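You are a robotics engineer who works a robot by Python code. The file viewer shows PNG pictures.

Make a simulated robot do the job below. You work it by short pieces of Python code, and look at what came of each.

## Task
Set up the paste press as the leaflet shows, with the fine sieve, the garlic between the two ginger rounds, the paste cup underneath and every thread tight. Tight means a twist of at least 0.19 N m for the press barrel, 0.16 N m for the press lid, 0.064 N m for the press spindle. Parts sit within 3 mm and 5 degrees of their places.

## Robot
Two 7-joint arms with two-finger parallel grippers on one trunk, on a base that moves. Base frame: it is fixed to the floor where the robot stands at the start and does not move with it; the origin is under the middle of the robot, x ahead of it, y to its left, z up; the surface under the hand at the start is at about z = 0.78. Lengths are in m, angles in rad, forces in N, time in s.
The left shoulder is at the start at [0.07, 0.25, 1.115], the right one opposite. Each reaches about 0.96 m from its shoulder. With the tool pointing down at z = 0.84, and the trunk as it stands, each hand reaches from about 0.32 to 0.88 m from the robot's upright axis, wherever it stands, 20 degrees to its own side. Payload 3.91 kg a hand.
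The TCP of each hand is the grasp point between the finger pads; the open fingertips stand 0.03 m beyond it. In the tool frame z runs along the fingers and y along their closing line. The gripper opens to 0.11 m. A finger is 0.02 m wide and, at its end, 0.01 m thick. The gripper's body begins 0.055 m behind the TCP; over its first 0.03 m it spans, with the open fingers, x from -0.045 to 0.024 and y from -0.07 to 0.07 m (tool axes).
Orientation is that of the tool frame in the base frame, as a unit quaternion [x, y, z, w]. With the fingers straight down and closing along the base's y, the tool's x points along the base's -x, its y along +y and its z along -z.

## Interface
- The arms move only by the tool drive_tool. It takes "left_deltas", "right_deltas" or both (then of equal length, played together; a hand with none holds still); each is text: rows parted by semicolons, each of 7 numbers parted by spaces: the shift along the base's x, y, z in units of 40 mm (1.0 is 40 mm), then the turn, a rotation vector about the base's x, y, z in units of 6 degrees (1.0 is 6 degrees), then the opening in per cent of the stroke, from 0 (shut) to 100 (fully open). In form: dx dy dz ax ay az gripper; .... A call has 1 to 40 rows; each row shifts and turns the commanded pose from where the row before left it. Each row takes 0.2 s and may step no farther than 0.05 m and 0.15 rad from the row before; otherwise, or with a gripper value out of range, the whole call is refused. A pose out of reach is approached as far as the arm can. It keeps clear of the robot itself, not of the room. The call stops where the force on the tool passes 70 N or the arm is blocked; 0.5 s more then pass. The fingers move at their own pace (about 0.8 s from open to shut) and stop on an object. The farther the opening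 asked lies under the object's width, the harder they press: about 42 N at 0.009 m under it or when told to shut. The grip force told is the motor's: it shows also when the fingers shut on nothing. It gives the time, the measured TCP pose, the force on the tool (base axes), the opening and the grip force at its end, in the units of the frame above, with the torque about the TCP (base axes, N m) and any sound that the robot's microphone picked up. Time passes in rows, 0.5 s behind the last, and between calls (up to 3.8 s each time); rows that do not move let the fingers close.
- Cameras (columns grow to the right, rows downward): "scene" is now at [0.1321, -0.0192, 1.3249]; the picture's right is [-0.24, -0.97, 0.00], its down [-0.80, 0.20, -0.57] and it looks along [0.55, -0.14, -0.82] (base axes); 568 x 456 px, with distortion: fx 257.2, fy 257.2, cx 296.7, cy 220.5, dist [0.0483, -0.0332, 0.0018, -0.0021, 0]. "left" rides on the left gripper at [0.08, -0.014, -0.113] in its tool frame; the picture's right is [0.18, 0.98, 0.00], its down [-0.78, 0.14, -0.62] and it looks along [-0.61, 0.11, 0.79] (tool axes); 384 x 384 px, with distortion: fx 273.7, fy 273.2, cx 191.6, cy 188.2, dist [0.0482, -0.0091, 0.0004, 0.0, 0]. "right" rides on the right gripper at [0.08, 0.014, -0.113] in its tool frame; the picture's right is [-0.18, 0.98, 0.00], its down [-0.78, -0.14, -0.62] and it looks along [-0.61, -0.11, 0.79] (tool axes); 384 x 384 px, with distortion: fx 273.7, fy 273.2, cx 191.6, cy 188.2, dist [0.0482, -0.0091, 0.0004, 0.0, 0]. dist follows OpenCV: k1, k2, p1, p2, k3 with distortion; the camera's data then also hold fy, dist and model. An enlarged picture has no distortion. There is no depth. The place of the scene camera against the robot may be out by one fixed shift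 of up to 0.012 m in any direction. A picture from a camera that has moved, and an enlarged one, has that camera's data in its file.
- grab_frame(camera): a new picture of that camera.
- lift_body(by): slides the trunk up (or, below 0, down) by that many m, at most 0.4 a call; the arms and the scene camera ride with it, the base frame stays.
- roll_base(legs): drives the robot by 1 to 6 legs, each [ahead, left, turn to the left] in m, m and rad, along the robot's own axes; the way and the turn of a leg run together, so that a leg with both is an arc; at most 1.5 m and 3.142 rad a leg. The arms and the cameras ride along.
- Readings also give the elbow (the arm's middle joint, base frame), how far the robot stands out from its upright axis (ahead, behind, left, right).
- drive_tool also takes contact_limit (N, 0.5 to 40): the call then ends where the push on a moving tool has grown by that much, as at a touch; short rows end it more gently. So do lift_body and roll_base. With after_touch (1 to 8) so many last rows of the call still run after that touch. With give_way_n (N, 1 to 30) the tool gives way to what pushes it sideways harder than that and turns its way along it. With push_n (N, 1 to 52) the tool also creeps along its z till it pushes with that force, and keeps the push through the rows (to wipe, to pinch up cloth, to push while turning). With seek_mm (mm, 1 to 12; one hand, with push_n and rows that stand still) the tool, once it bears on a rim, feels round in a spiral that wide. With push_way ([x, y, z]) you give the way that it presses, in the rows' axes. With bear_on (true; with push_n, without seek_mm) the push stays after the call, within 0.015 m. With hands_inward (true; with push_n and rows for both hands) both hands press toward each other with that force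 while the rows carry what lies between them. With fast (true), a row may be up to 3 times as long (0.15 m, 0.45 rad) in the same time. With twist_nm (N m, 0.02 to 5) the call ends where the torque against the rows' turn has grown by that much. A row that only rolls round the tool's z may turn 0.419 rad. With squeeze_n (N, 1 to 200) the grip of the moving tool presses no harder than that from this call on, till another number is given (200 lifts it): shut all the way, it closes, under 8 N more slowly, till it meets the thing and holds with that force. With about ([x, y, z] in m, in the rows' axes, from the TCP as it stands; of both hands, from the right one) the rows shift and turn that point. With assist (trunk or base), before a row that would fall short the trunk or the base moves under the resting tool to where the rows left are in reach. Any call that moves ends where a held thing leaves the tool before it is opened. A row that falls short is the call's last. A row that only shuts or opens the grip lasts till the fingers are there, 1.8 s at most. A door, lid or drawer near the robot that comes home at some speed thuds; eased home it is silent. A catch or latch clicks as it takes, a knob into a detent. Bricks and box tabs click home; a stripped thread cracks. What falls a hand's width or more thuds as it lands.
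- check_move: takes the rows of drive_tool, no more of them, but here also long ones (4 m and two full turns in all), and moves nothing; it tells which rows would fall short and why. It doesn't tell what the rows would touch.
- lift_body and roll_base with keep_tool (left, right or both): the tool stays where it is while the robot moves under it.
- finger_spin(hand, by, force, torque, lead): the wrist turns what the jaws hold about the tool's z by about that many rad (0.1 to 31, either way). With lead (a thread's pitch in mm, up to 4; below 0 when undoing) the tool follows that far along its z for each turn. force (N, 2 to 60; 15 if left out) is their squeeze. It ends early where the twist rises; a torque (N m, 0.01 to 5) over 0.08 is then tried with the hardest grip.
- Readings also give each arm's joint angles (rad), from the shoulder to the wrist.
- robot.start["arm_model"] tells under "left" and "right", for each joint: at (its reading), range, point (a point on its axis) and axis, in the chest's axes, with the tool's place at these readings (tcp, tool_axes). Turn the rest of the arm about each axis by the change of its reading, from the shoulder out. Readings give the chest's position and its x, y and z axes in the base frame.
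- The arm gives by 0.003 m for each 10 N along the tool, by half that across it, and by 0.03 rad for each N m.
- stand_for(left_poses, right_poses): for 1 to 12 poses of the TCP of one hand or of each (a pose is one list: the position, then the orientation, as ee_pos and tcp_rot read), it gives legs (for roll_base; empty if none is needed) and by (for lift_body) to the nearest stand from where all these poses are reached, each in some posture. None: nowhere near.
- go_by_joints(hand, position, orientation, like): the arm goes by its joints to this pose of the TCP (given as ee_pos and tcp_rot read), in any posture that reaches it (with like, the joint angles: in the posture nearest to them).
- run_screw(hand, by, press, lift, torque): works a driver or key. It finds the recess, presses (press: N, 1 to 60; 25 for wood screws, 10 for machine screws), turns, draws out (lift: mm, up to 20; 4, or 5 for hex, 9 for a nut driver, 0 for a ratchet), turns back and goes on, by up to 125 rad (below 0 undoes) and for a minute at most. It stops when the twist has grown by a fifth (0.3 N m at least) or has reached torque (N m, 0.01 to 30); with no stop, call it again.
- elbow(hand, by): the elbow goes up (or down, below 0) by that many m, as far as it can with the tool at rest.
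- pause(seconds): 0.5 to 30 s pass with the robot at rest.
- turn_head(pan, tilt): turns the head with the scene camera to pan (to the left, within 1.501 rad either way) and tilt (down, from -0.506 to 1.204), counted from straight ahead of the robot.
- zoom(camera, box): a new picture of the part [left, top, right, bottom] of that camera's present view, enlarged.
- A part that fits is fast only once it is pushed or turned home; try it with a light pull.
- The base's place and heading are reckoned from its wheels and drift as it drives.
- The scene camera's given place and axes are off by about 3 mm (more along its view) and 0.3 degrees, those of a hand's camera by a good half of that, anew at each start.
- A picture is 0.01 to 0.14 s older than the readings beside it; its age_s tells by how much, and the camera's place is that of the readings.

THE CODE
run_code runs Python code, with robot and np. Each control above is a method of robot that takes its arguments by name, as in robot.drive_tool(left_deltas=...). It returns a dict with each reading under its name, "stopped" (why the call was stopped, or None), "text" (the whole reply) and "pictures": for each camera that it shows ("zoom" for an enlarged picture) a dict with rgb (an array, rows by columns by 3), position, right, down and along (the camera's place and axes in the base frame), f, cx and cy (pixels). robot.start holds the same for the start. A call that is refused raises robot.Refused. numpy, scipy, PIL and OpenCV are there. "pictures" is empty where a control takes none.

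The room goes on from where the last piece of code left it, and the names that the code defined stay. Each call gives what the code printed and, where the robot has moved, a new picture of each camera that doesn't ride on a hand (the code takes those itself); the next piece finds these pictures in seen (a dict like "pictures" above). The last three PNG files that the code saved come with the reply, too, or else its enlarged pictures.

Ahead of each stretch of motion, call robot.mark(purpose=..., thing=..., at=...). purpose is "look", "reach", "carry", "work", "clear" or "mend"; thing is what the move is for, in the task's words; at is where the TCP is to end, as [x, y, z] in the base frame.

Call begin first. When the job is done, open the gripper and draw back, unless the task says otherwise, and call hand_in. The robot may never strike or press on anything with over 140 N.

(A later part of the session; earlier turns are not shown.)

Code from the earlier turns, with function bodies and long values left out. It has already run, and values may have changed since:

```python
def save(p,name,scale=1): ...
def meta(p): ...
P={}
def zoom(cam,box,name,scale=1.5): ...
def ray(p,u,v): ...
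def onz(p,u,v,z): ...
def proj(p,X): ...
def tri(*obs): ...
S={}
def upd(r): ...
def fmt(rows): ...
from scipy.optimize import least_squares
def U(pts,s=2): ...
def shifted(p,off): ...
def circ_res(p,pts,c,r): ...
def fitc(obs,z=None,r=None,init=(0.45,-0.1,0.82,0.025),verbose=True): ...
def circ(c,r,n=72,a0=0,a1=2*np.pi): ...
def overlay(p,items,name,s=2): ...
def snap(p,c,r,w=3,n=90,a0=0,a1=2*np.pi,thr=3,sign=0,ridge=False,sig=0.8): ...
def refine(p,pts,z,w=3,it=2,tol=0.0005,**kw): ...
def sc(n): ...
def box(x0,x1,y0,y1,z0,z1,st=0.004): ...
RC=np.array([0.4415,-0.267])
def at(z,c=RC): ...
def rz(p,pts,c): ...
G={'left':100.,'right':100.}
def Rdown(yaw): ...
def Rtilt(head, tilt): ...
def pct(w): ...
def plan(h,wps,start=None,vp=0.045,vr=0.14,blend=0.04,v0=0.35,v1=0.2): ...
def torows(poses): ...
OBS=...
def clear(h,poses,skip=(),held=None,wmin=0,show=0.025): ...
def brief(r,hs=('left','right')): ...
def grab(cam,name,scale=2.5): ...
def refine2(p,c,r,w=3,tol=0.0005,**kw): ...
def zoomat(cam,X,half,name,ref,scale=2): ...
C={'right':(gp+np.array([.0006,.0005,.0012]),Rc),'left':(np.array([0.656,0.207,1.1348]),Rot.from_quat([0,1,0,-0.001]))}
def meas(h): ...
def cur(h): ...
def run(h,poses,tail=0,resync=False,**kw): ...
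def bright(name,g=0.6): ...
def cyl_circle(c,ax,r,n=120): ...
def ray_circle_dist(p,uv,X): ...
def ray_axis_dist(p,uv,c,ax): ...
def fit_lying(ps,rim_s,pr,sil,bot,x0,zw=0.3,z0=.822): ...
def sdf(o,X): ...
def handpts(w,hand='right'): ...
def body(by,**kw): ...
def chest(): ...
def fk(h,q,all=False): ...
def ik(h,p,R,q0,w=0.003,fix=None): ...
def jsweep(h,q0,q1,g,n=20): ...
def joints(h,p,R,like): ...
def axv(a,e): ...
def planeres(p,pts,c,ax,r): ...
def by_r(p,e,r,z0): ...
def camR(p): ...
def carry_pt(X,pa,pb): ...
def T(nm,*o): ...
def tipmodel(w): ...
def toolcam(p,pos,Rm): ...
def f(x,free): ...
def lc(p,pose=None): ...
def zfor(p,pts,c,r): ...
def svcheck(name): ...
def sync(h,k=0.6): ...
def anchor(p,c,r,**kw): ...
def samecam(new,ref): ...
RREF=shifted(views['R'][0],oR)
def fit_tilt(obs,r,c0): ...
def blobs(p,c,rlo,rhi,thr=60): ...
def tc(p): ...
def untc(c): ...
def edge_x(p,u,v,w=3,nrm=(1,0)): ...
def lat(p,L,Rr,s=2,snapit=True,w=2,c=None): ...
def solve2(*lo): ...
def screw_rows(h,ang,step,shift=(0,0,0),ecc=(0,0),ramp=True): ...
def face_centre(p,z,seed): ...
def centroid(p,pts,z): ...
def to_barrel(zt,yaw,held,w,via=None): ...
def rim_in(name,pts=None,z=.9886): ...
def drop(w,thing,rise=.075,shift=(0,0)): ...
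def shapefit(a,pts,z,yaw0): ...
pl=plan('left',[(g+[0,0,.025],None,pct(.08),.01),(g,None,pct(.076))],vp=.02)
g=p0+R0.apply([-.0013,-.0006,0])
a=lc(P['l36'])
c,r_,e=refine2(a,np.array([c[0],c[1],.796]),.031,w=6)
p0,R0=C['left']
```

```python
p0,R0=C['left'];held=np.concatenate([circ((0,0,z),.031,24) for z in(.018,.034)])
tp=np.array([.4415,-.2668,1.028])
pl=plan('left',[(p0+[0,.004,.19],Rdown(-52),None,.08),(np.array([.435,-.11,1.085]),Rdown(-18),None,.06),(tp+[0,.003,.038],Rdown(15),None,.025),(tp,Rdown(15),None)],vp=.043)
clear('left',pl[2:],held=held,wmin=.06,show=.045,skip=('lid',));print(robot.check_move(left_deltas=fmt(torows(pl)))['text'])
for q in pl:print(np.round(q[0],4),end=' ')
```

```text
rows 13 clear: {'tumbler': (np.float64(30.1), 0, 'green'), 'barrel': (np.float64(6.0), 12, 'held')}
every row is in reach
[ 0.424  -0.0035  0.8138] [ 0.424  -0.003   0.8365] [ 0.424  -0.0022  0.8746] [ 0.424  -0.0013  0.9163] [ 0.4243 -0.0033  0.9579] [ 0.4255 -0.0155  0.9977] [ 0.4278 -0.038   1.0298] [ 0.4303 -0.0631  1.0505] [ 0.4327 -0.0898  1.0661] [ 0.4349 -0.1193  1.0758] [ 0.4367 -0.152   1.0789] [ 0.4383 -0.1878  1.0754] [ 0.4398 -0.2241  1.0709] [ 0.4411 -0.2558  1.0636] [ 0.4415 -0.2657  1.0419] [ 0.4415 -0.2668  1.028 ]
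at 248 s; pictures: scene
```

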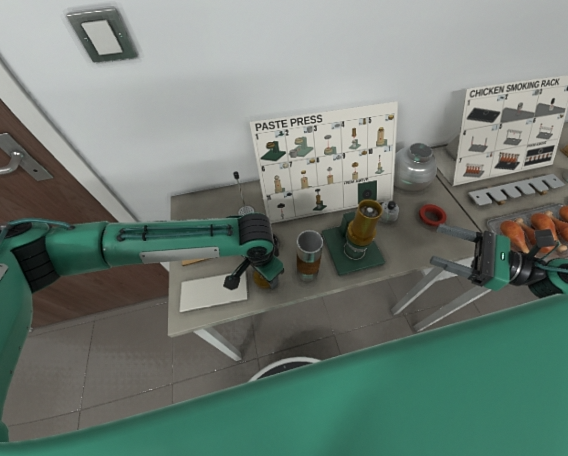

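```python
tp=np.array([.4415,-.2668,1.029])
pl=plan('left',[(p0+[0,.004,.19],Rdown(-52),None,.08),(np.array([.435,-.11,1.085]),Rdown(-18),None,.06),(tp+[0,.003,.04],Rdown(15),None,.025),(tp,Rdown(15),None)],vp=.042,v1=.1)
robot.mark(purpose='carry',thing='press lid',at=list(map(float,tp)))
r=run('left',pl);sync('left')
zoom('left',[100,40,290,230],'l37',2);zoom('right',[130,0,230,100],'r27',2)
sp=robot.grab_frame(camera='scene')['pictures']['scene'];zoomat('scene',[.4415,-.267,.985],36,'s23',sp)
```

```text
t 252.0 stopped: None
left [ 0.4417 -0.2676  1.0275] [-0.13   0.992  0.002  0.   ] F [0.5, 0.2, -1.1] T [0.01, 0.03, 0.01] w 0.06 ff 25.7 q [1.478, -0.321, -1.513, 1.316, 1.463, -1.634, 1.892]
  | left joints allow a turn about the tool's z of: [4.887, -1.047]
  err mm [ 0.2 -0.8 -1.5] deg [ 0.23  0.03 -0.07]
at 252 s; pictures: scene, l37.png, r27.png, s23.png
```

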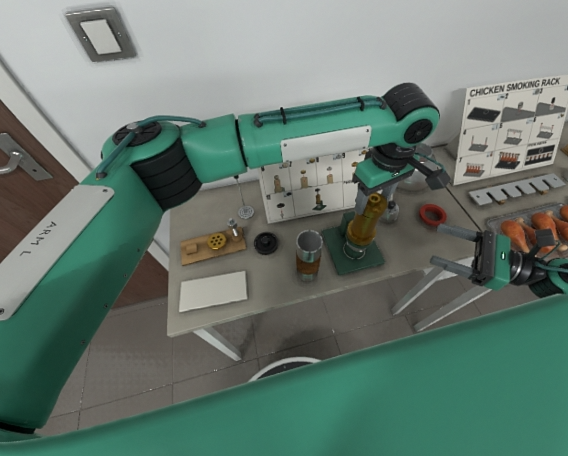

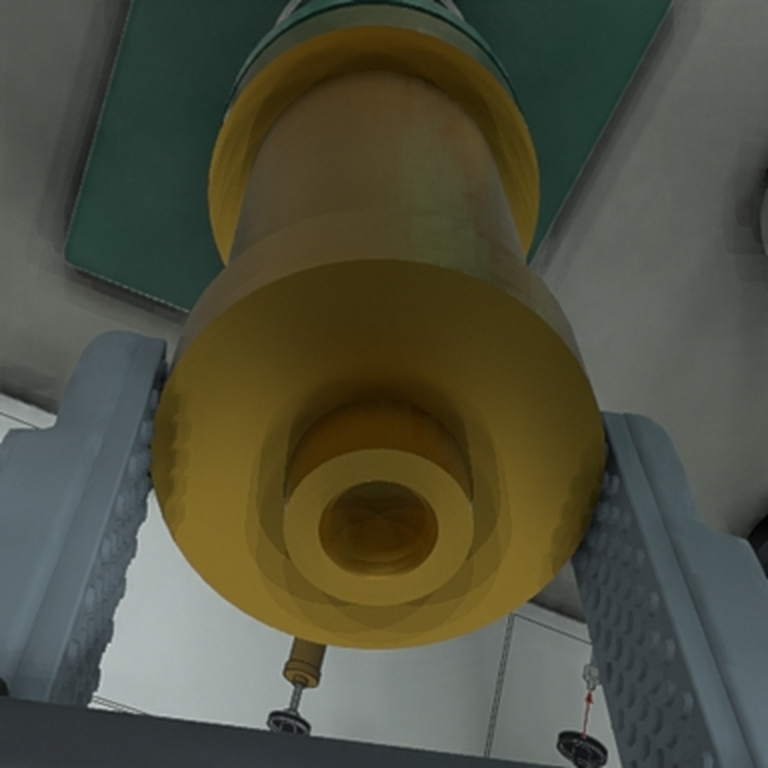

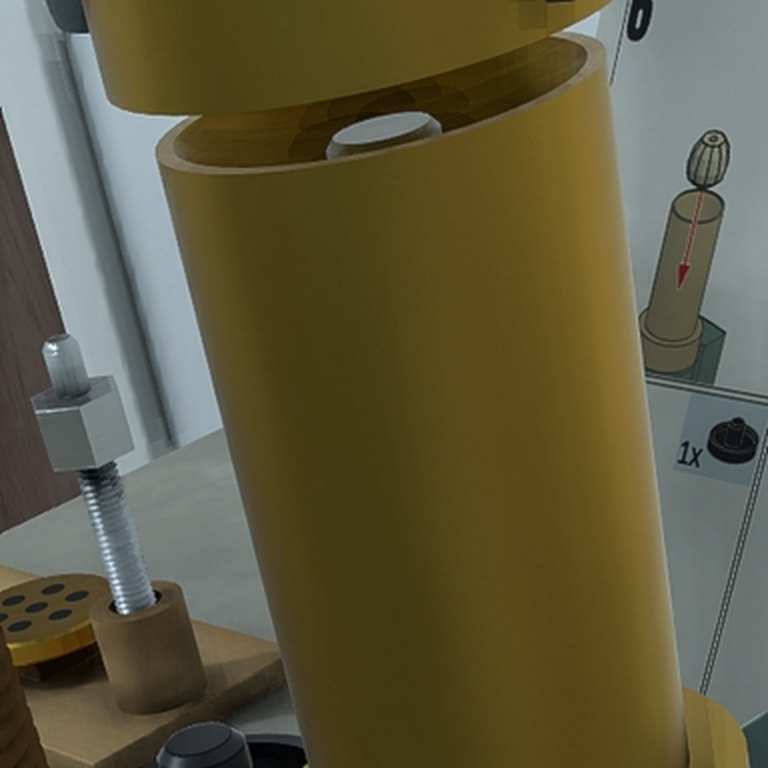

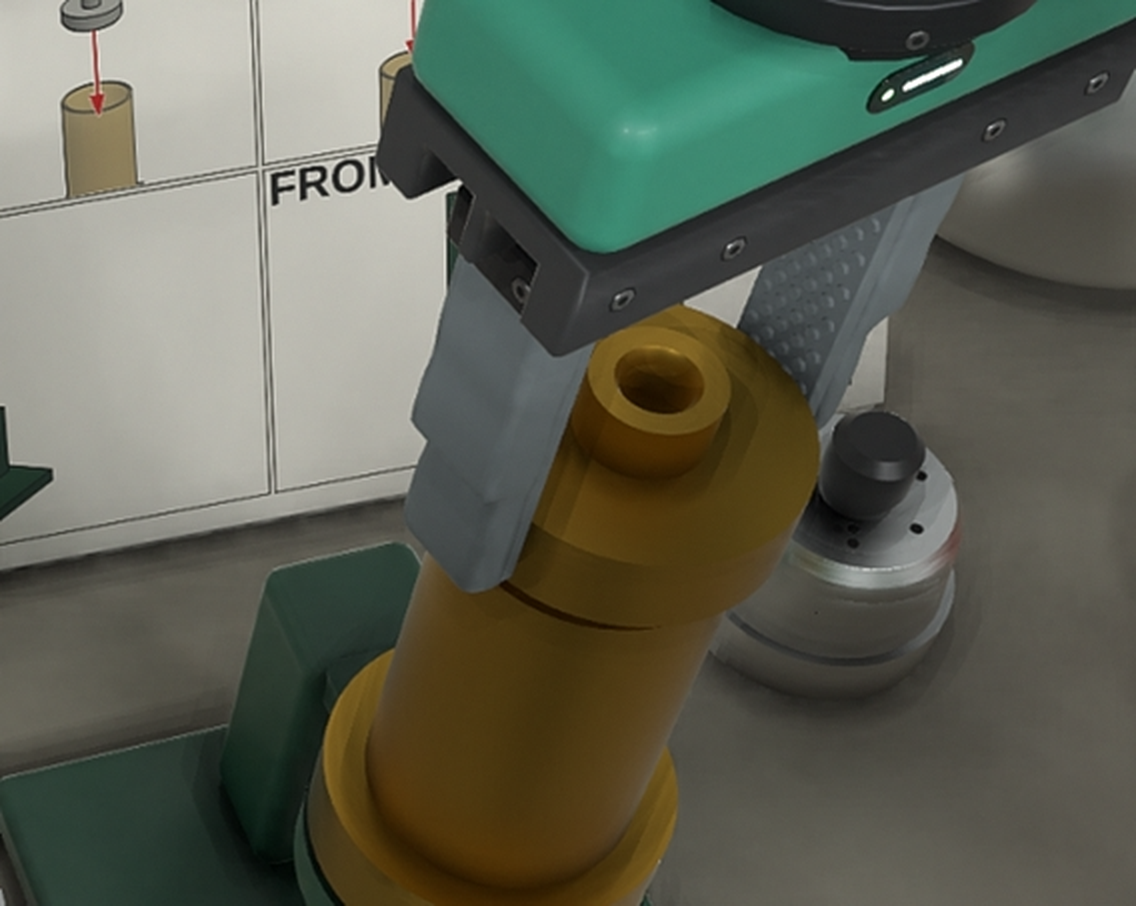

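```python
a=samecam(P['r27'],RREF)
b1=lat(a,[(170,215),(215,400),(270,615)],[(614,120),(642,360),(674,620)])
l1=lat(a,[(93,40),(102,80)],[(0,0)],snapit=True) if False else None
# lid left edge with known radius
o=np.array(a['position']);d0=RC[:2]-o[:2];D=np.linalg.norm(d0);a0=np.arctan2(d0[1],d0[0])
for uv in U([(93,40),(98,62),(103,82)]):
    uv=edge_x(a,*uv,w=2);d=ray(a,*uv)[1];az=np.arctan2(d[1],d[0])-a0;print('lid off',1000*D*(az-np.arcsin(.031/D)))
cb,_=fitc([(a,U([(110,103),(140,112),(200,115),(260,112),(330,101),(400,85),(470,64),(540,38),(590,12)]))],r=.031,init=(0,0,.994,.031))
cr,_=fitc([(a,U([(156,152),(170,168),(230,175),(330,165),(430,143),(520,112),(585,78),(604,50),(570,32),(190,120)]))],r=.027,init=(0,0,.9886,.027))
s_=sc('s23')
b2=lat(s_,[(415,585),(400,640),(385,690)],[(712,640),(690,695),(672,745)],w=1.5)
cb2,_=fitc([(s_,U([(588,378),(605,340),(660,322),(712,342),(731,385),(712,422),(660,435),(608,416)]))],r=.012,init=(0,0,1.023,.012))
cb2,_=fitc([(s_,U([(588,378),(605,340),(660,322),(712,342),(731,385),(712,422),(660,435),(608,416)]))],z=1.0235)
print('boss lateral',1000*(cb2[:2]-RC[:2])@b2[0])
al=lc(P['l37'])
b3=lat(al,[(236,225),(245,185),(255,150)],[(517,225),(507,185),(497,150)],w=1.5)
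c,r_,e=refine2(al,C['left'][0]+[0,0,-.0178],.031,w=4);print(1000*(c[:2]-RC[:2])@b3[0],C['left'][0])
```

```text
az 53 off 0.88 r 27.07
lid off 0.8990619454743626
lid off 0.8995178047337171
lid off 0.9078651087286899
c [ 0.4489 -0.2538  0.9915] r 0.031 rms mm 0.35
c [ 0.4413 -0.2655  0.9873] r 0.027 rms mm 0.44
  az -39 off 0.29 r 27.48
c [ 0.4277 -0.2571  1.0435] r 0.012 rms mm 0.45
c [ 0.4419 -0.2688  1.0235] r 0.0125 rms mm 0.47
boss lateral -1.0966061215501768
  az 26 off 0.49 r 27.56
86 pts c [ 0.4413 -0.2671  1.0103] r 0.0310 rms 0.11
-0.027990916456010196 [ 0.44162 -0.26728  1.0281 ]
at 252 s; pictures: none, as the robot has not moved
```

```python
p0,R0=C['left'];t=p0+[.0007,.001,0]
robot.mark(purpose='carry',thing='press lid',at=[float(t[0]),float(t[1]),1.019])
pl=[(p0,R0,0.)]+[(np.array([t[0],t[1],z]),R0,0.) for z in [1.0265,1.0245,1.0228,1.0212,1.0197,1.0182,1.0167,1.0152,1.0137,1.0122,1.0107]]
r=run('left',pl,contact_limit=4)
zoom('right',[130,0,230,100],'r28',2);zoom('left',[100,40,290,230],'l38',2)
```

```text
t 254.1 stopped: stopped in row 8 (left hand): the force on the tool changed by as much as was asked; the commanded pose now lies on the row's line, as far along as the tool got
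left [ 0.4432 -0.2657  1.0199] [-0.129  0.992  0.001  0.   ] F [-1.1, 0.1, 1.4] T [-0.02, 0.04, 0.0] w 0.0602 ff 25.1 q [1.464, -0.318, -1.524, 1.314, 1.452, -1.623, 1.885]
  | left joints allow a turn about the tool's z of: [4.887, -1.047]
  | stopped in row 8 (left hand): the force on the tool changed by as much as was asked; the commanded pose now lies on the row's line, as far along as the tool got
  err mm [0.9 0.6 9.2] deg [ 0.11  0.01 -0.18]
at 254 s; pictures: scene, r28.png, l38.png
```

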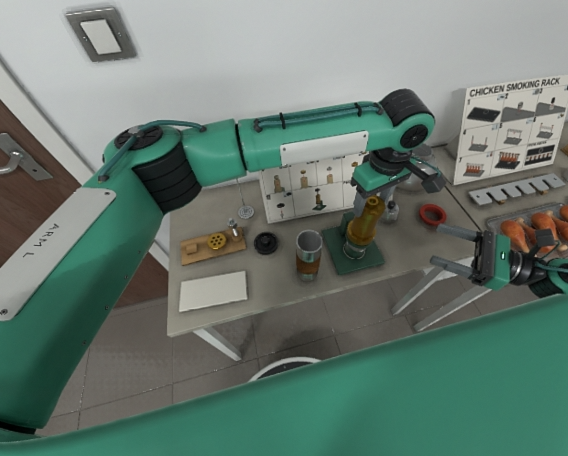

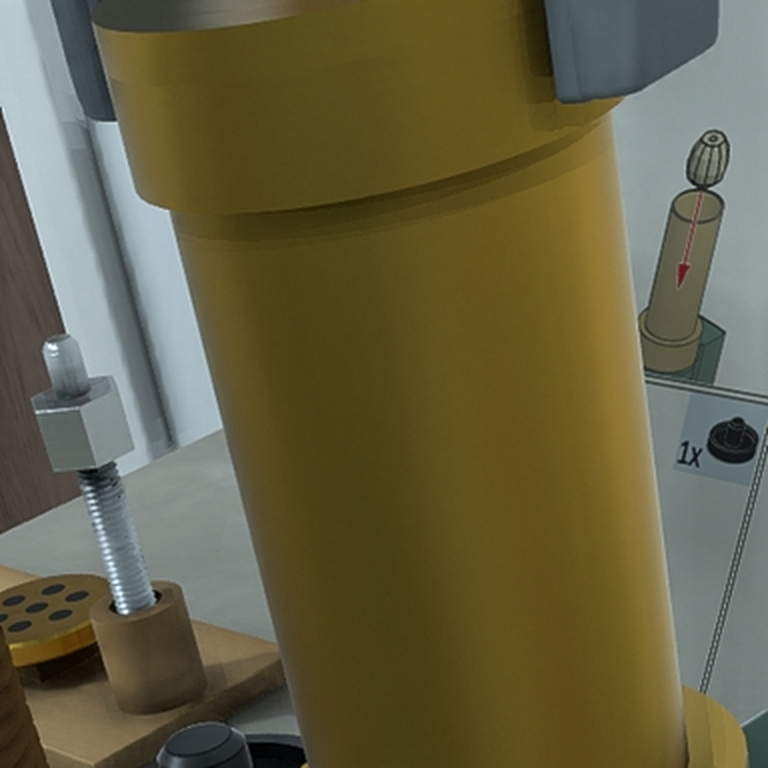

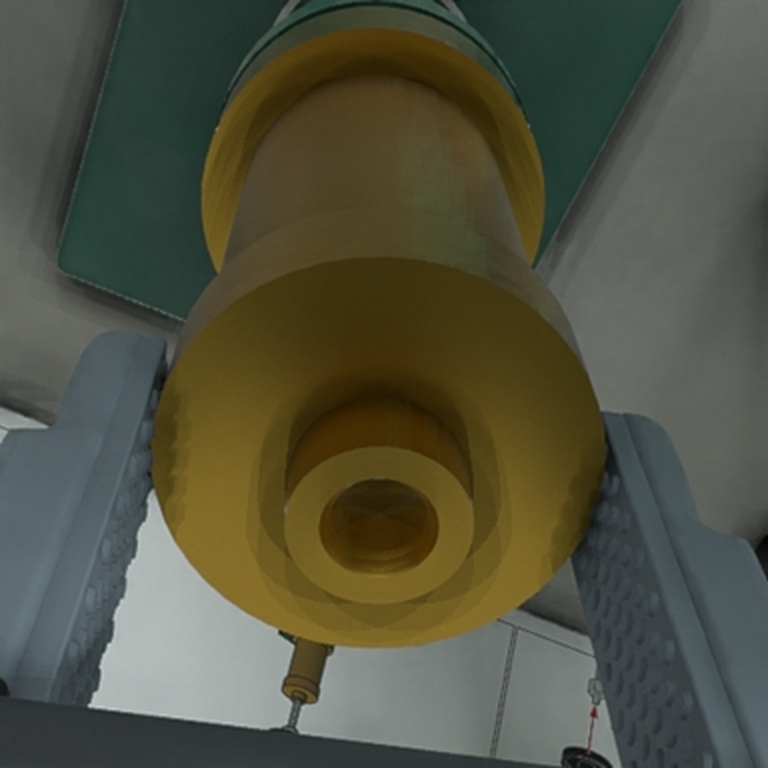

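```python
C['left']=(meas('left')[0],Rdown(15))
p0,R0=C['left']
robot.mark(purpose='work',thing='press lid',at=[float(p0[0]),float(p0[1]),1.018])
pl=screw_rows('left',np.pi,.2,shift=(-.0007,-.0003,0))
r=run('left',pl,resync=True,push_n=5,twist_nm=.15)
zoom('right',[130,0,230,100],'r29',2)
```

```text
t 258.0 stopped: None
left [ 0.4411 -0.2667  1.0181] [ 0.992  0.13  -0.006  0.003] F [-6.0, 0.4, 3.0] T [-0.09, 0.05, 0.03] w 0.0602 ff 25.1 q [1.475, -0.314, -1.539, 1.316, 1.478, -1.599, -1.255]
  | left joints allow a turn about the tool's z of: [1.745, -4.189]
  err mm [-1.4 -0.7 -1.8] deg [-0.43  0.64 -0.07]
at 258 s; pictures: scene, r29.png
```

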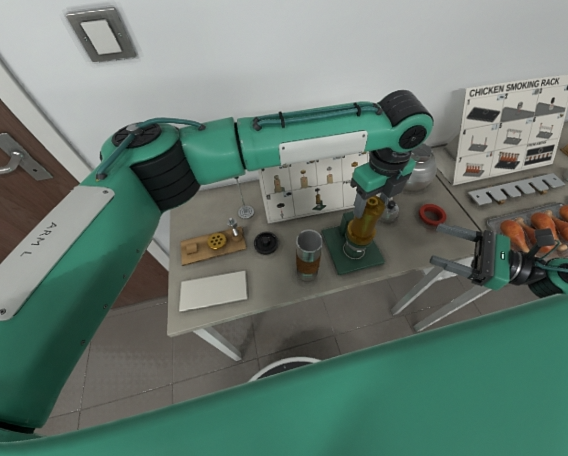

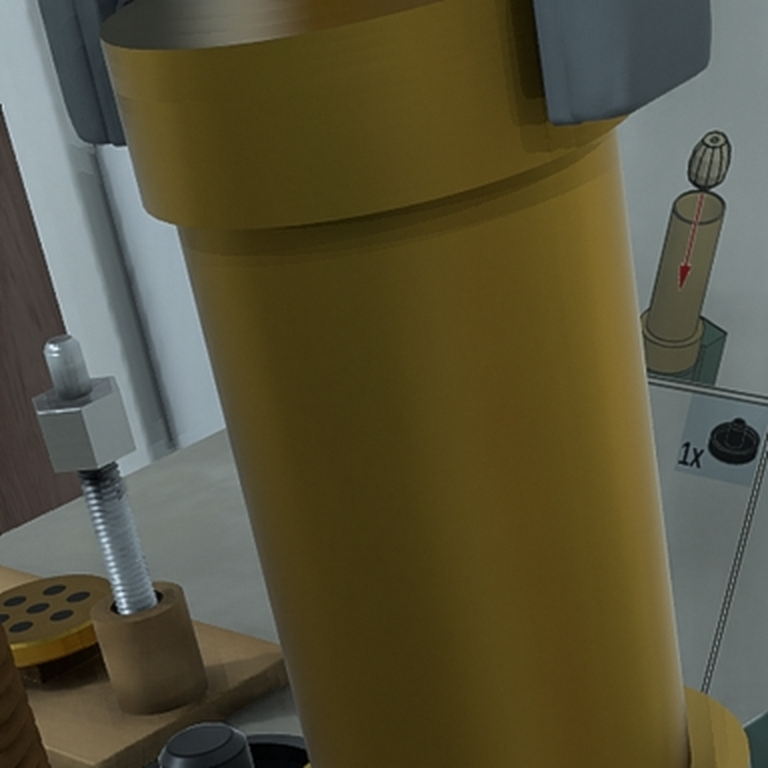

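```python
C['left']=(meas('left')[0],Rdown(15-180))
pl=screw_rows('left',1.4,.2,shift=(-.0013,0,0))
r=run('left',pl,resync=True,push_n=4,twist_nm=.15)
zoom('right',[130,0,230,100],'r30',2)
```

```text
t 260.0 stopped: None
left [ 0.441  -0.2658  1.0169] [ 0.842 -0.539 -0.007 -0.001] F [-2.4, 2.9, 3.0] T [0.02, 0.06, 0.02] w 0.0597 ff 24.7 q [1.484, -0.321, -1.55, 1.309, 1.485, -1.604, -2.651]
  | left joints allow a turn about the tool's z of: [0.349, -5.76]
  err mm [ 1.2  0.9 -1.2] deg [ 0.53  0.61 -0.04]
at 260 s; pictures: scene, r30.png
```

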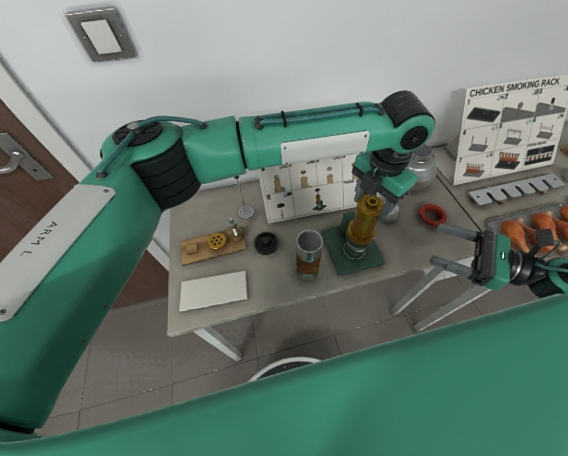

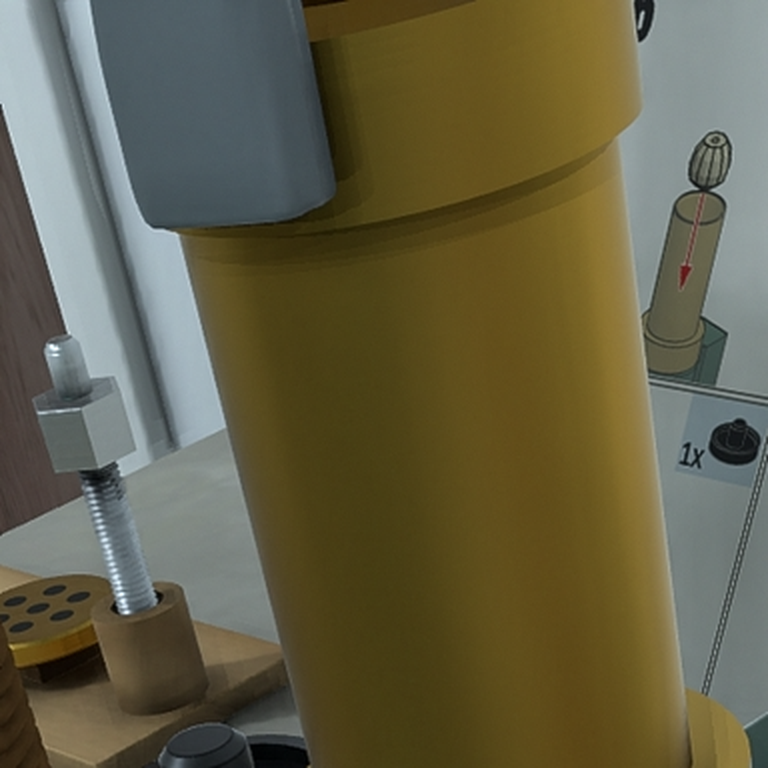

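```python
robot.mark(purpose='work',thing='press lid',at=[.441,-.266,1.010])
r=upd(robot.finger_spin(hand='left',by=22,force=20,torque=.24,lead=3));brief(r,('left',))
C['left']=meas('left');G['left']=pct(S['left_gripper_width'])
zoom('right',[130,0,230,100],'r31',2);grab('right','r32',2);grab('left','l39',2)
```

```text
t 328.2 stopped: the twist at the wrist rose to the torque asked for
left [ 0.4411 -0.266   1.0095] [ 0.816  0.579  0.    -0.008] F [0.0, 0.1, 0.1] T [0.04, 0.01, 0.02] w 0.0757 ff 0.0 q [1.211, -0.358, -1.297, 1.302, 1.133, -1.857, -0.354]
  | fingers rolled: 13.945
  | strokes: 7
  | stopped: the twist at the wrist rose to the torque asked for
at 328 s; pictures: scene, r31.png, r32.png, l39.png
```

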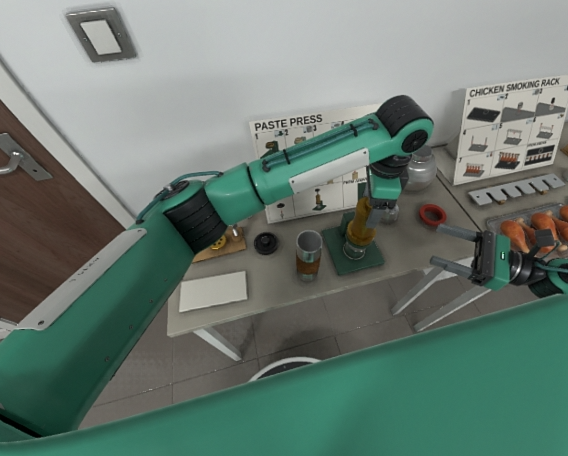

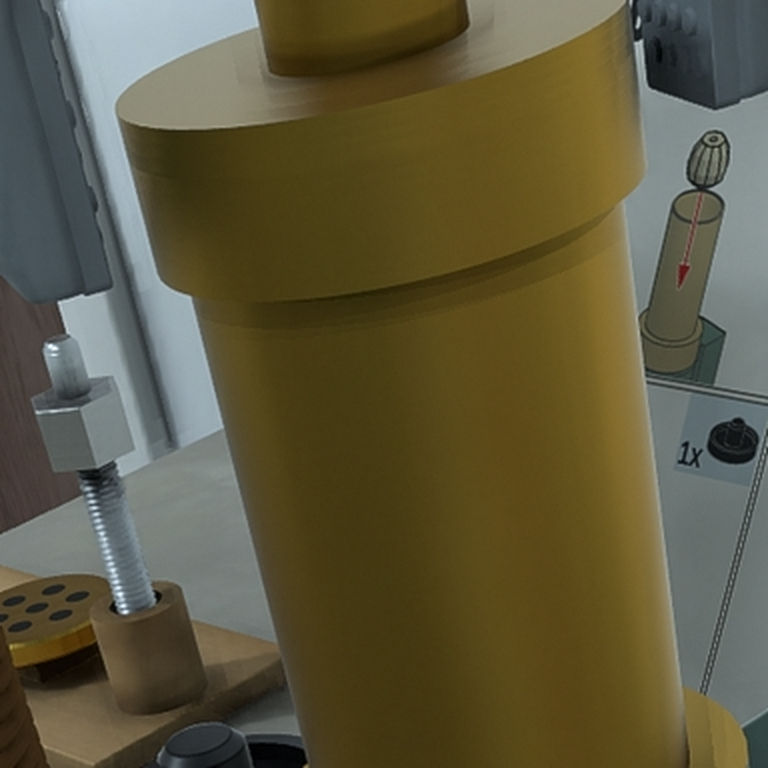

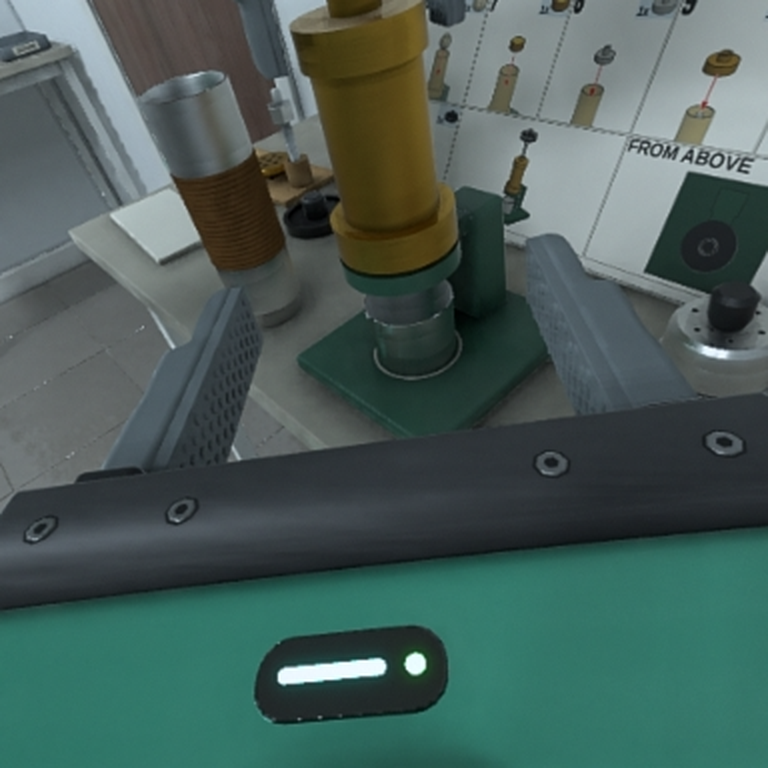

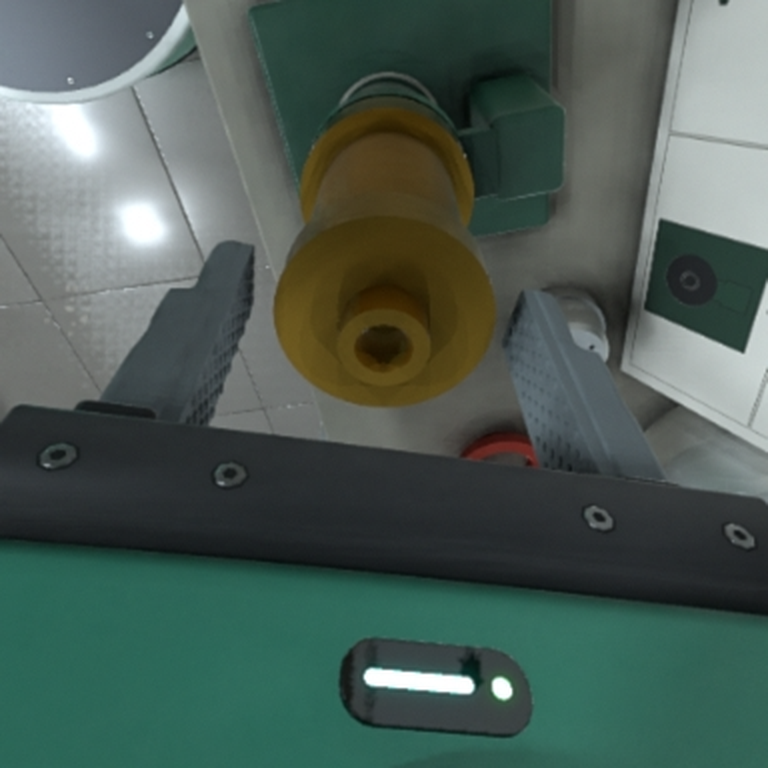

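```python
zoom('right',[112,30,176,104],'r33',2)
sp=robot.grab_frame(camera='scene')['pictures']['scene'];P['s24']=sp
zoom('right',[200,40,290,130],'r34',2)
save(P['l33'],'l33.png',2)
```

```text
at 328 s; pictures: r33.png, r34.png, l33.png
```

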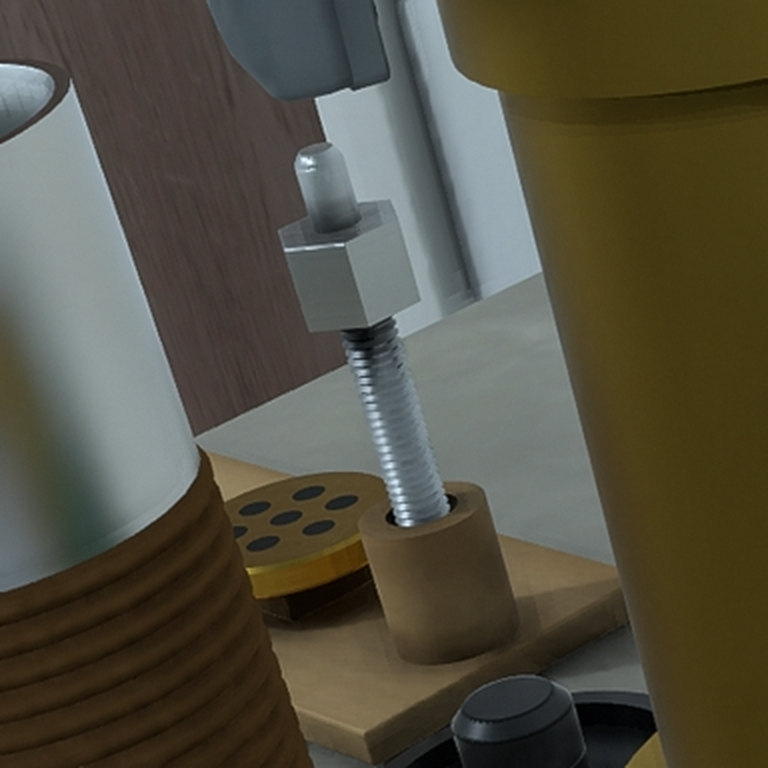

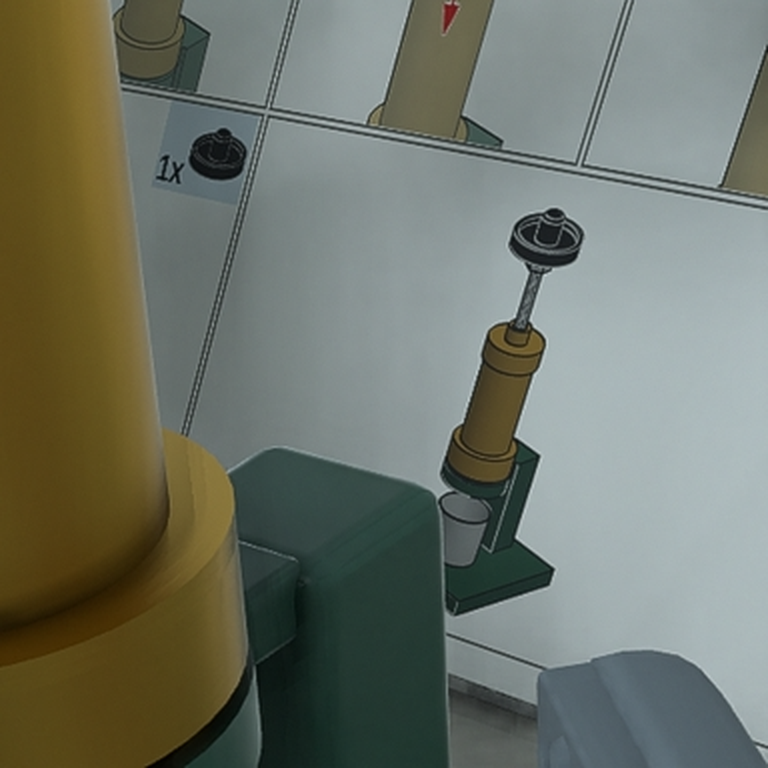

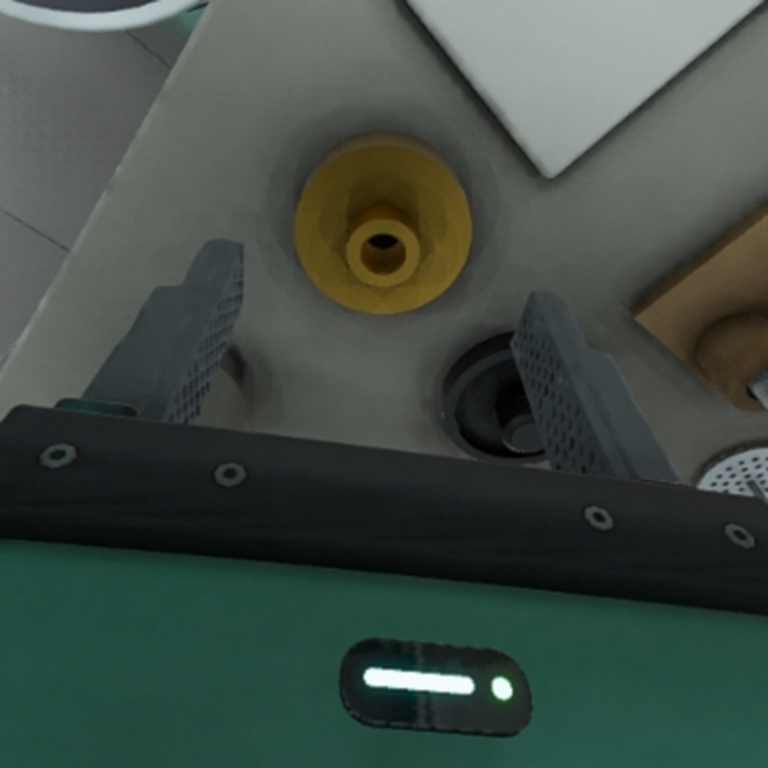

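```python
a=samecam(P['r33'],RREF)
def zat(p,uv,xy):
    o,d=ray(p,*uv);t=((np.array(xy)-o[:2])@d[:2])/(d[:2]@d[:2]);return o+t*d
for n,uv in dict(pin=(314,149),hextop=(337,222),hexbot=(360,305),sock=(422,510),sockbot=(456,635)).items():
    print(n,np.round(zat(a,U([uv])[0],(.565,.058)),4))
zt=zat(a,U([(337,222)])[0],(.565,.058))[2]
cs=np.array([onz(a,*uv,zt) for uv in U([(278,231),(284,249),(345,243),(397,217),(389,200)])]);print(np.round(cs,4))
def fh(x): return np.concatenate([(np.array([x[0]+x[2]*np.cos(x[3]+k*np.pi/3),x[1]+x[2]*np.sin(x[3]+k*np.pi/3)])-cs[k,:2]) for k in range(5)])
s=least_squares(fh,[.565,.058,.013,np.radians(130)]);print(s.x[:3],np.degrees(s.x[3])%60,np.round(1000*s.fun,1))
print(C['left'][0],np.degrees(np.arctan2(*(-C['left'][1].apply([1,0,0]))[[1,0]])))
for yaw in [45,30,15,0,-15,-30,-45,-60,-75]:
    X=np.array([.565,.058,.872]);ps=[(X+[0,0,.12],Rdown(yaw),pct(.045)),(X,Rdown(yaw),pct(.045))]
    print(yaw,end=' ');clear('left',ps,show=.06,skip=('spindle',))
```

```text
pin [0.5637 0.0587 0.8851]
hextop [0.564  0.0585 0.8714]
hexbot [0.5638 0.0586 0.8553]
sock [0.5642 0.0584 0.8127]
sockbot [0.5638 0.0586 0.7847]
[[0.5556 0.0679 0.8714]
 [0.55   0.0566 0.8714]
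 [0.5574 0.0454 0.8714]
 [0.571  0.0468 0.8714]
 [0.5765 0.0579 0.8714]]
[0.56323969 0.05731386 0.01318311] 4.313663931751009 [ 0.2  0.3  0.1 -0.3  0.1  0.1 -0.3 -0.4 -0.1  0.4]
[ 0.4411 -0.266   1.0095] -109.28757216273178
45 rows 1 clear: {'plunger': (np.float64(28.5), 0, 'green'), 'leaflet': (np.float64(57.2), 0, 'body'), 'coarse': (np.float64(39.3), 0, 'tip'), 'board': (np.float64(56.0), 0, 'tip'), 'wheel': (np.float64(50.8), 0, 'tip')}
30 rows 1 clear: {'plunger': (np.float64(33.6), 0, 'green'), 'leaflet': (np.float64(57.7), 0, 'green'), 'coarse': (np.float64(39.0), 0, 'tip'), 'board': (np.float64(56.0), 0, 'tip'), 'wheel': (np.float64(45.3), 0, 'tip')}
15 rows 1 clear: {'plunger': (np.float64(43.6), 0, 'green'), 'leaflet': (np.float64(53.0), 0, 'green'), 'coarse': (np.float64(39.0), 0, 'tip'), 'board': (np.float64(56.0), 0, 'tip'), 'wheel': (np.float64(41.5), 0, 'tip')}
0 rows 1 clear: {'plunger': (np.float64(43.6), 0, 'green'), 'leaflet': (np.float64(56.8), 0, 'green'), 'coarse': (np.float64(39.0), 0, 'tip'), 'board': (np.float64(56.0), 0, 'tip'), 'wheel': (np.float64(39.7), 0, 'tip')}
-15 rows 1 clear: {'plunger': (np.float64(48.6), 0, 'green'), 'coarse': (np.float64(39.0), 0, 'tip'), 'board': (np.float64(56.0), 0, 'tip'), 'wheel': (np.float64(39.6), 0, 'tip')}
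-30 rows 1 clear: {'plunger': (np.float64(48.2), 0, 'green'), 'coarse': (np.float64(39.0), 0, 'tip'), 'board': (np.float64(56.0), 0, 'tip'), 'wheel': (np.float64(40.0), 0, 'tip')}
-45 rows 1 clear: {'plunger': (np.float64(43.3), 0, 'green'), 'coarse': (np.float64(39.7), 0, 'tip'), 'board': (np.float64(56.0), 0, 'tip'), 'wheel': (np.float64(39.5), 0, 'tip')}
-60 rows 1 clear: {'plunger': (np.float64(44.1), 0, 'green'), 'coarse': (np.float64(41.9), 0, 'tip'), 'board': (np.float64(56.0), 0, 'tip'), 'wheel': (np.float64(40.7), 0, 'tip')}
-75 rows 1 clear: {'plunger': (np.float64(32.4), 0, 'green'), 'coarse': (np.float64(44.5), 0, 'tip'), 'board': (np.float64(56.0), 0, 'tip'), 'wheel': (np.float64(43.9), 0, 'tip')}
at 328 s; pictures: none, as the robot has not moved
```

```python
OBS['barrel']=('c',.4415,-.267,.031,.87,.993);OBS['boss']=('c',.4415,-.267,.012,.99,1.007);OBS.pop('lid')
p0,R0=C['left'];hover=np.array([.5645,.057,.932])
pl=plan('left',[(p0+[0,0,.07],Rdown(-104),None,.025),(np.array([.49,-.10,1.07]),Rdown(-45),pct(.06),.08),(hover+[-.004,-.004,.06],Rdown(4.3),pct(.045),.05),(hover,Rdown(4.3),None)],vp=.044)
clear('left',pl,show=.05);print(robot.check_move(left_deltas=fmt(torows(pl)))['text'])
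for q in pl:print(np.round(q[0],4),end=' ')
print(robot.stand_for(left_poses=[[.4415,-.267,1.11]+list(Rdown(15).as_quat()),[.4415,-.267,1.16]+list(Rdown(15).as_quat())])['text'])
```

```text
rows 18 clear: {'spindle': (np.float64(16.8), 17, 'tip'), 'barrel': (np.float64(5.8), 0, 'tip'), 'boss': (np.float64(24.9), 0, 'tip')}
every row is in reach
[ 0.4411 -0.266   1.0095] [ 0.4411 -0.266   1.0328] [ 0.4421 -0.2626  1.0706] [ 0.448  -0.2425  1.0782] [ 0.4545 -0.2205  1.0769] [ 0.461  -0.1985  1.0756] [ 0.4675 -0.1765  1.0744] [ 0.474  -0.1545  1.0729] [ 0.4812 -0.1322  1.07  ] [ 0.4892 -0.1095  1.0652] [ 0.498  -0.0864  1.0584] [ 0.5076 -0.0629  1.0497] [ 0.5181 -0.039   1.0388] [ 0.5293 -0.0147  1.0265] [0.5405 0.0095 1.0142] [0.5518 0.0339 0.9988] [0.5614 0.0532 0.9717] [0.5636 0.0561 0.9462] [0.5645 0.057  0.932 ] legs: [[0.075, 0.0, 0.0]]
by: 0.0
at 328 s; pictures: scene
```

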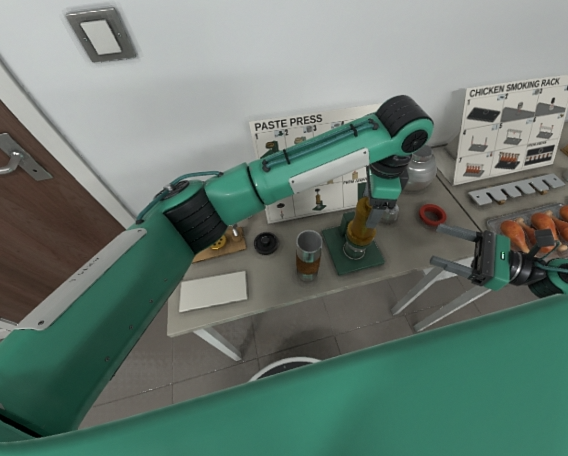

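```python
am=robot.start['arm_model']['left']
print([ (j.get('range')) for j in am['joints']] if isinstance(am,dict) and 'joints' in am else am)
for z in (1.08,1.10,1.12,1.14,1.16,1.18):
    ps=plan('left',[(p0+[0,0,.07],None,None),(np.array([.4415,-.267,z]),Rdown(15),None)],vp=.044)
    print(z,robot.check_move(left_deltas=fmt(torows(ps)))['text'][:400],'|',robot.stand_for(left_poses=[[.4415,-.267,z]+list(Rdown(15).as_quat())])['text'].replace('\n',' '))
print({k:S[k] for k in S if 'trunk' in k or 'chest' in k or 'elbow' in k})
```

```text
{'at': [1.70554, 0.55728, -1.21161, 1.37811, 1.60378, -2.01236, 0.84963], 'range': [[-1.15192, 2.96706], [-0.40143, 2.56563], [-2.56563, 2.56563], [0.03491, 2.51327], [-2.86234, 2.86234], [-2.00713, 2.00713], [-3.00197, 3.00197]], 'point': [[0.0653, 0.1743, 0.0006], [0.0653, 0.2499, 0.0006], [0.1662, 0.3134, 0.0147], [0.4104, 0.4455, 0.056], [0.4956, 0.3786, 0.1078], [0.6451, 0.2079, 0.2163], [0.6455, 0.2079, 0.1613]], 'axis': [[0.0, -1.0, -0.0001], [-0.1385, -0.0001, 0.9904], [-0.8406, -0.5288, -0.1176], [0.3137, -0.2983, -0.9015], [-0.5945, 0.6786, -0.4314], [-0.7504, -0.661, -0.0058], [-0.0073, -0.0005, 1.0]], 'slides': [False, False, False, False, False, False, False], 'tcp': [0.6465, 0.208, 0.0263], 'tool_axes': [[-1.0, -0.001, -0.0073], [-0.001, 1.0, 0.0005], [0.0073, 0.0005, -1.0]]}
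1.08 every row is in reach | legs: [[0.075, 0.0, 0.0]] by: 0.0
1.1 every row is in reach | legs: [[0.0, -0.075, 0.0]] by: 0.0
1.12 every row is in reach | legs: [[0.075, 0.0, 0.0]] by: 0.0
1.14 every row is in reach | legs: [[0.075, 0.0, 0.0]] by: 0.0
1.16 every row is in reach | legs: [[0.0, -0.075, 0.0]] by: 0.0
1.18 every row is in reach | legs: [[0.075, 0.0, 0.0]] by: 0.0
{'left_elbow': [0.4157, 0.0937, 1.1077], 'right_elbow': [-0.1486, -0.4258, 0.9461], 'trunk travel left (down, up)': [-0.668, 0.272], 'chest position': [0.0017, -0.0027, 1.2328], 'chest axes': [[1.0, 0.0, -0.0021], [0.0, 1.0, 0.0023], [0.0021, -0.0023, 1.0]]}
at 328 s; pictures: scene
```

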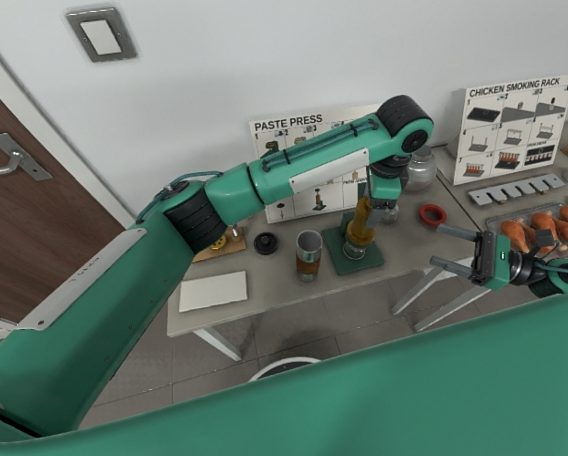

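```python
robot.mark(purpose='clear',thing='press lid',at=[.441,-.266,1.0995])
r=upd(robot.lift_body(by=.09));brief(r)
C['left']=(meas('left')[0],Rdown(-109.3));C['right']=meas('right')
p0,R0=C['left'];hover=np.array([.5645,.057,.932])
pl=plan('left',[(np.array([.49,-.10,1.085]),Rdown(-45),pct(.06),.08),(hover+[-.004,-.004,.06],Rdown(4.3),pct(.045),.05),(hover,Rdown(4.3),None)],vp=.044)
clear('left',pl,show=.05);print(robot.check_move(left_deltas=fmt(torows(pl)))['text'])
grab('right','r35',2)
```

```text
t 329.9 stopped: None
left [ 0.4428 -0.2675  1.0974] [ 0.815  0.579  0.    -0.009] F [0.0, -0.2, -1.3] T [-0.02, 0.01, -0.03] w 0.0757 ff 0.1 q [1.211, -0.358, -1.299, 1.3, 1.133, -1.855, -0.354]
right [ 0.3248 -0.4098  1.0442] [ 0.672  0.313  0.609 -0.284] F [0.9, 0.2, 0.0] T [0.01, -0.01, 0.04] w 0.0802 ff 0.0 q [-0.686, 0.421, 0.709, 2.098, -1.009, 1.204, -1.407]
rows 17 clear: {'spindle': (np.float64(16.8), 16, 'tip')}
every row is in reach
at 330 s; pictures: scene, r35.png
```

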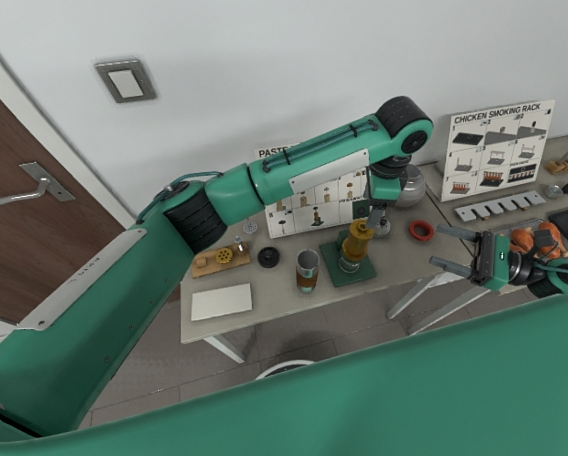

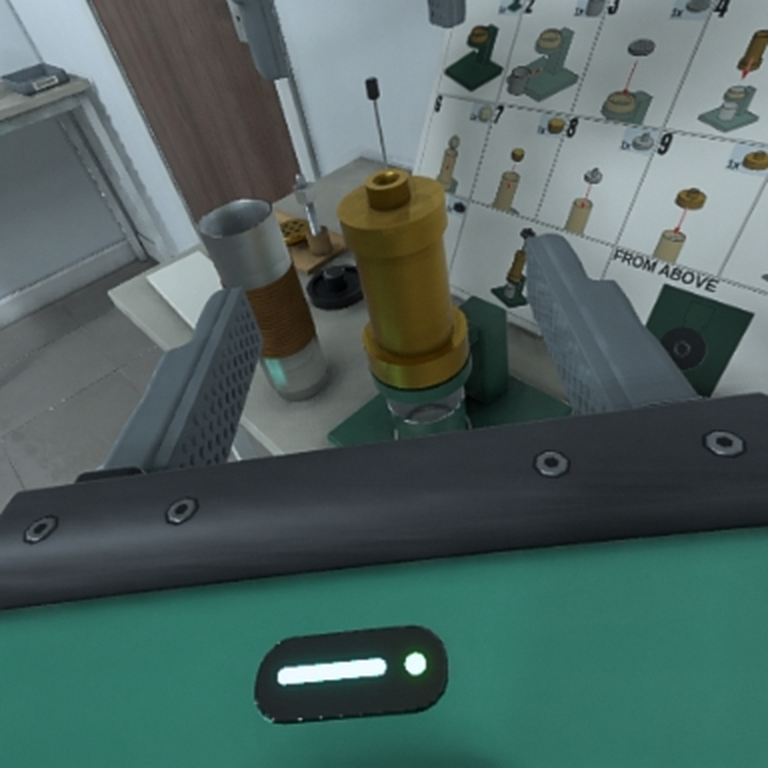

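```python
robot.mark(purpose='reach',thing='press spindle',at=list(map(float,hover)))
r=run('left',pl);sync('left')
grab('left','l40',2);zoom('left',[130,70,260,200],'l41',2)
```

```text
t 333.9 stopped: None
left [0.5631 0.0578 0.9345] [-0.037  0.999 -0.007 -0.005] F [0.2, 0.1, -0.8] T [-0.03, 0.01, 0.02] w 0.0455 ff 0.1 q [1.044, 0.412, -1.37, 1.607, 1.103, -1.552, 1.222]
  | left joints allow a turn about the tool's z of: [4.363, -2.269]
  err mm [-1.4  0.8  2.5] deg [-0.82  0.54 -0.06]
at 334 s; pictures: scene, l40.png, l41.png
```

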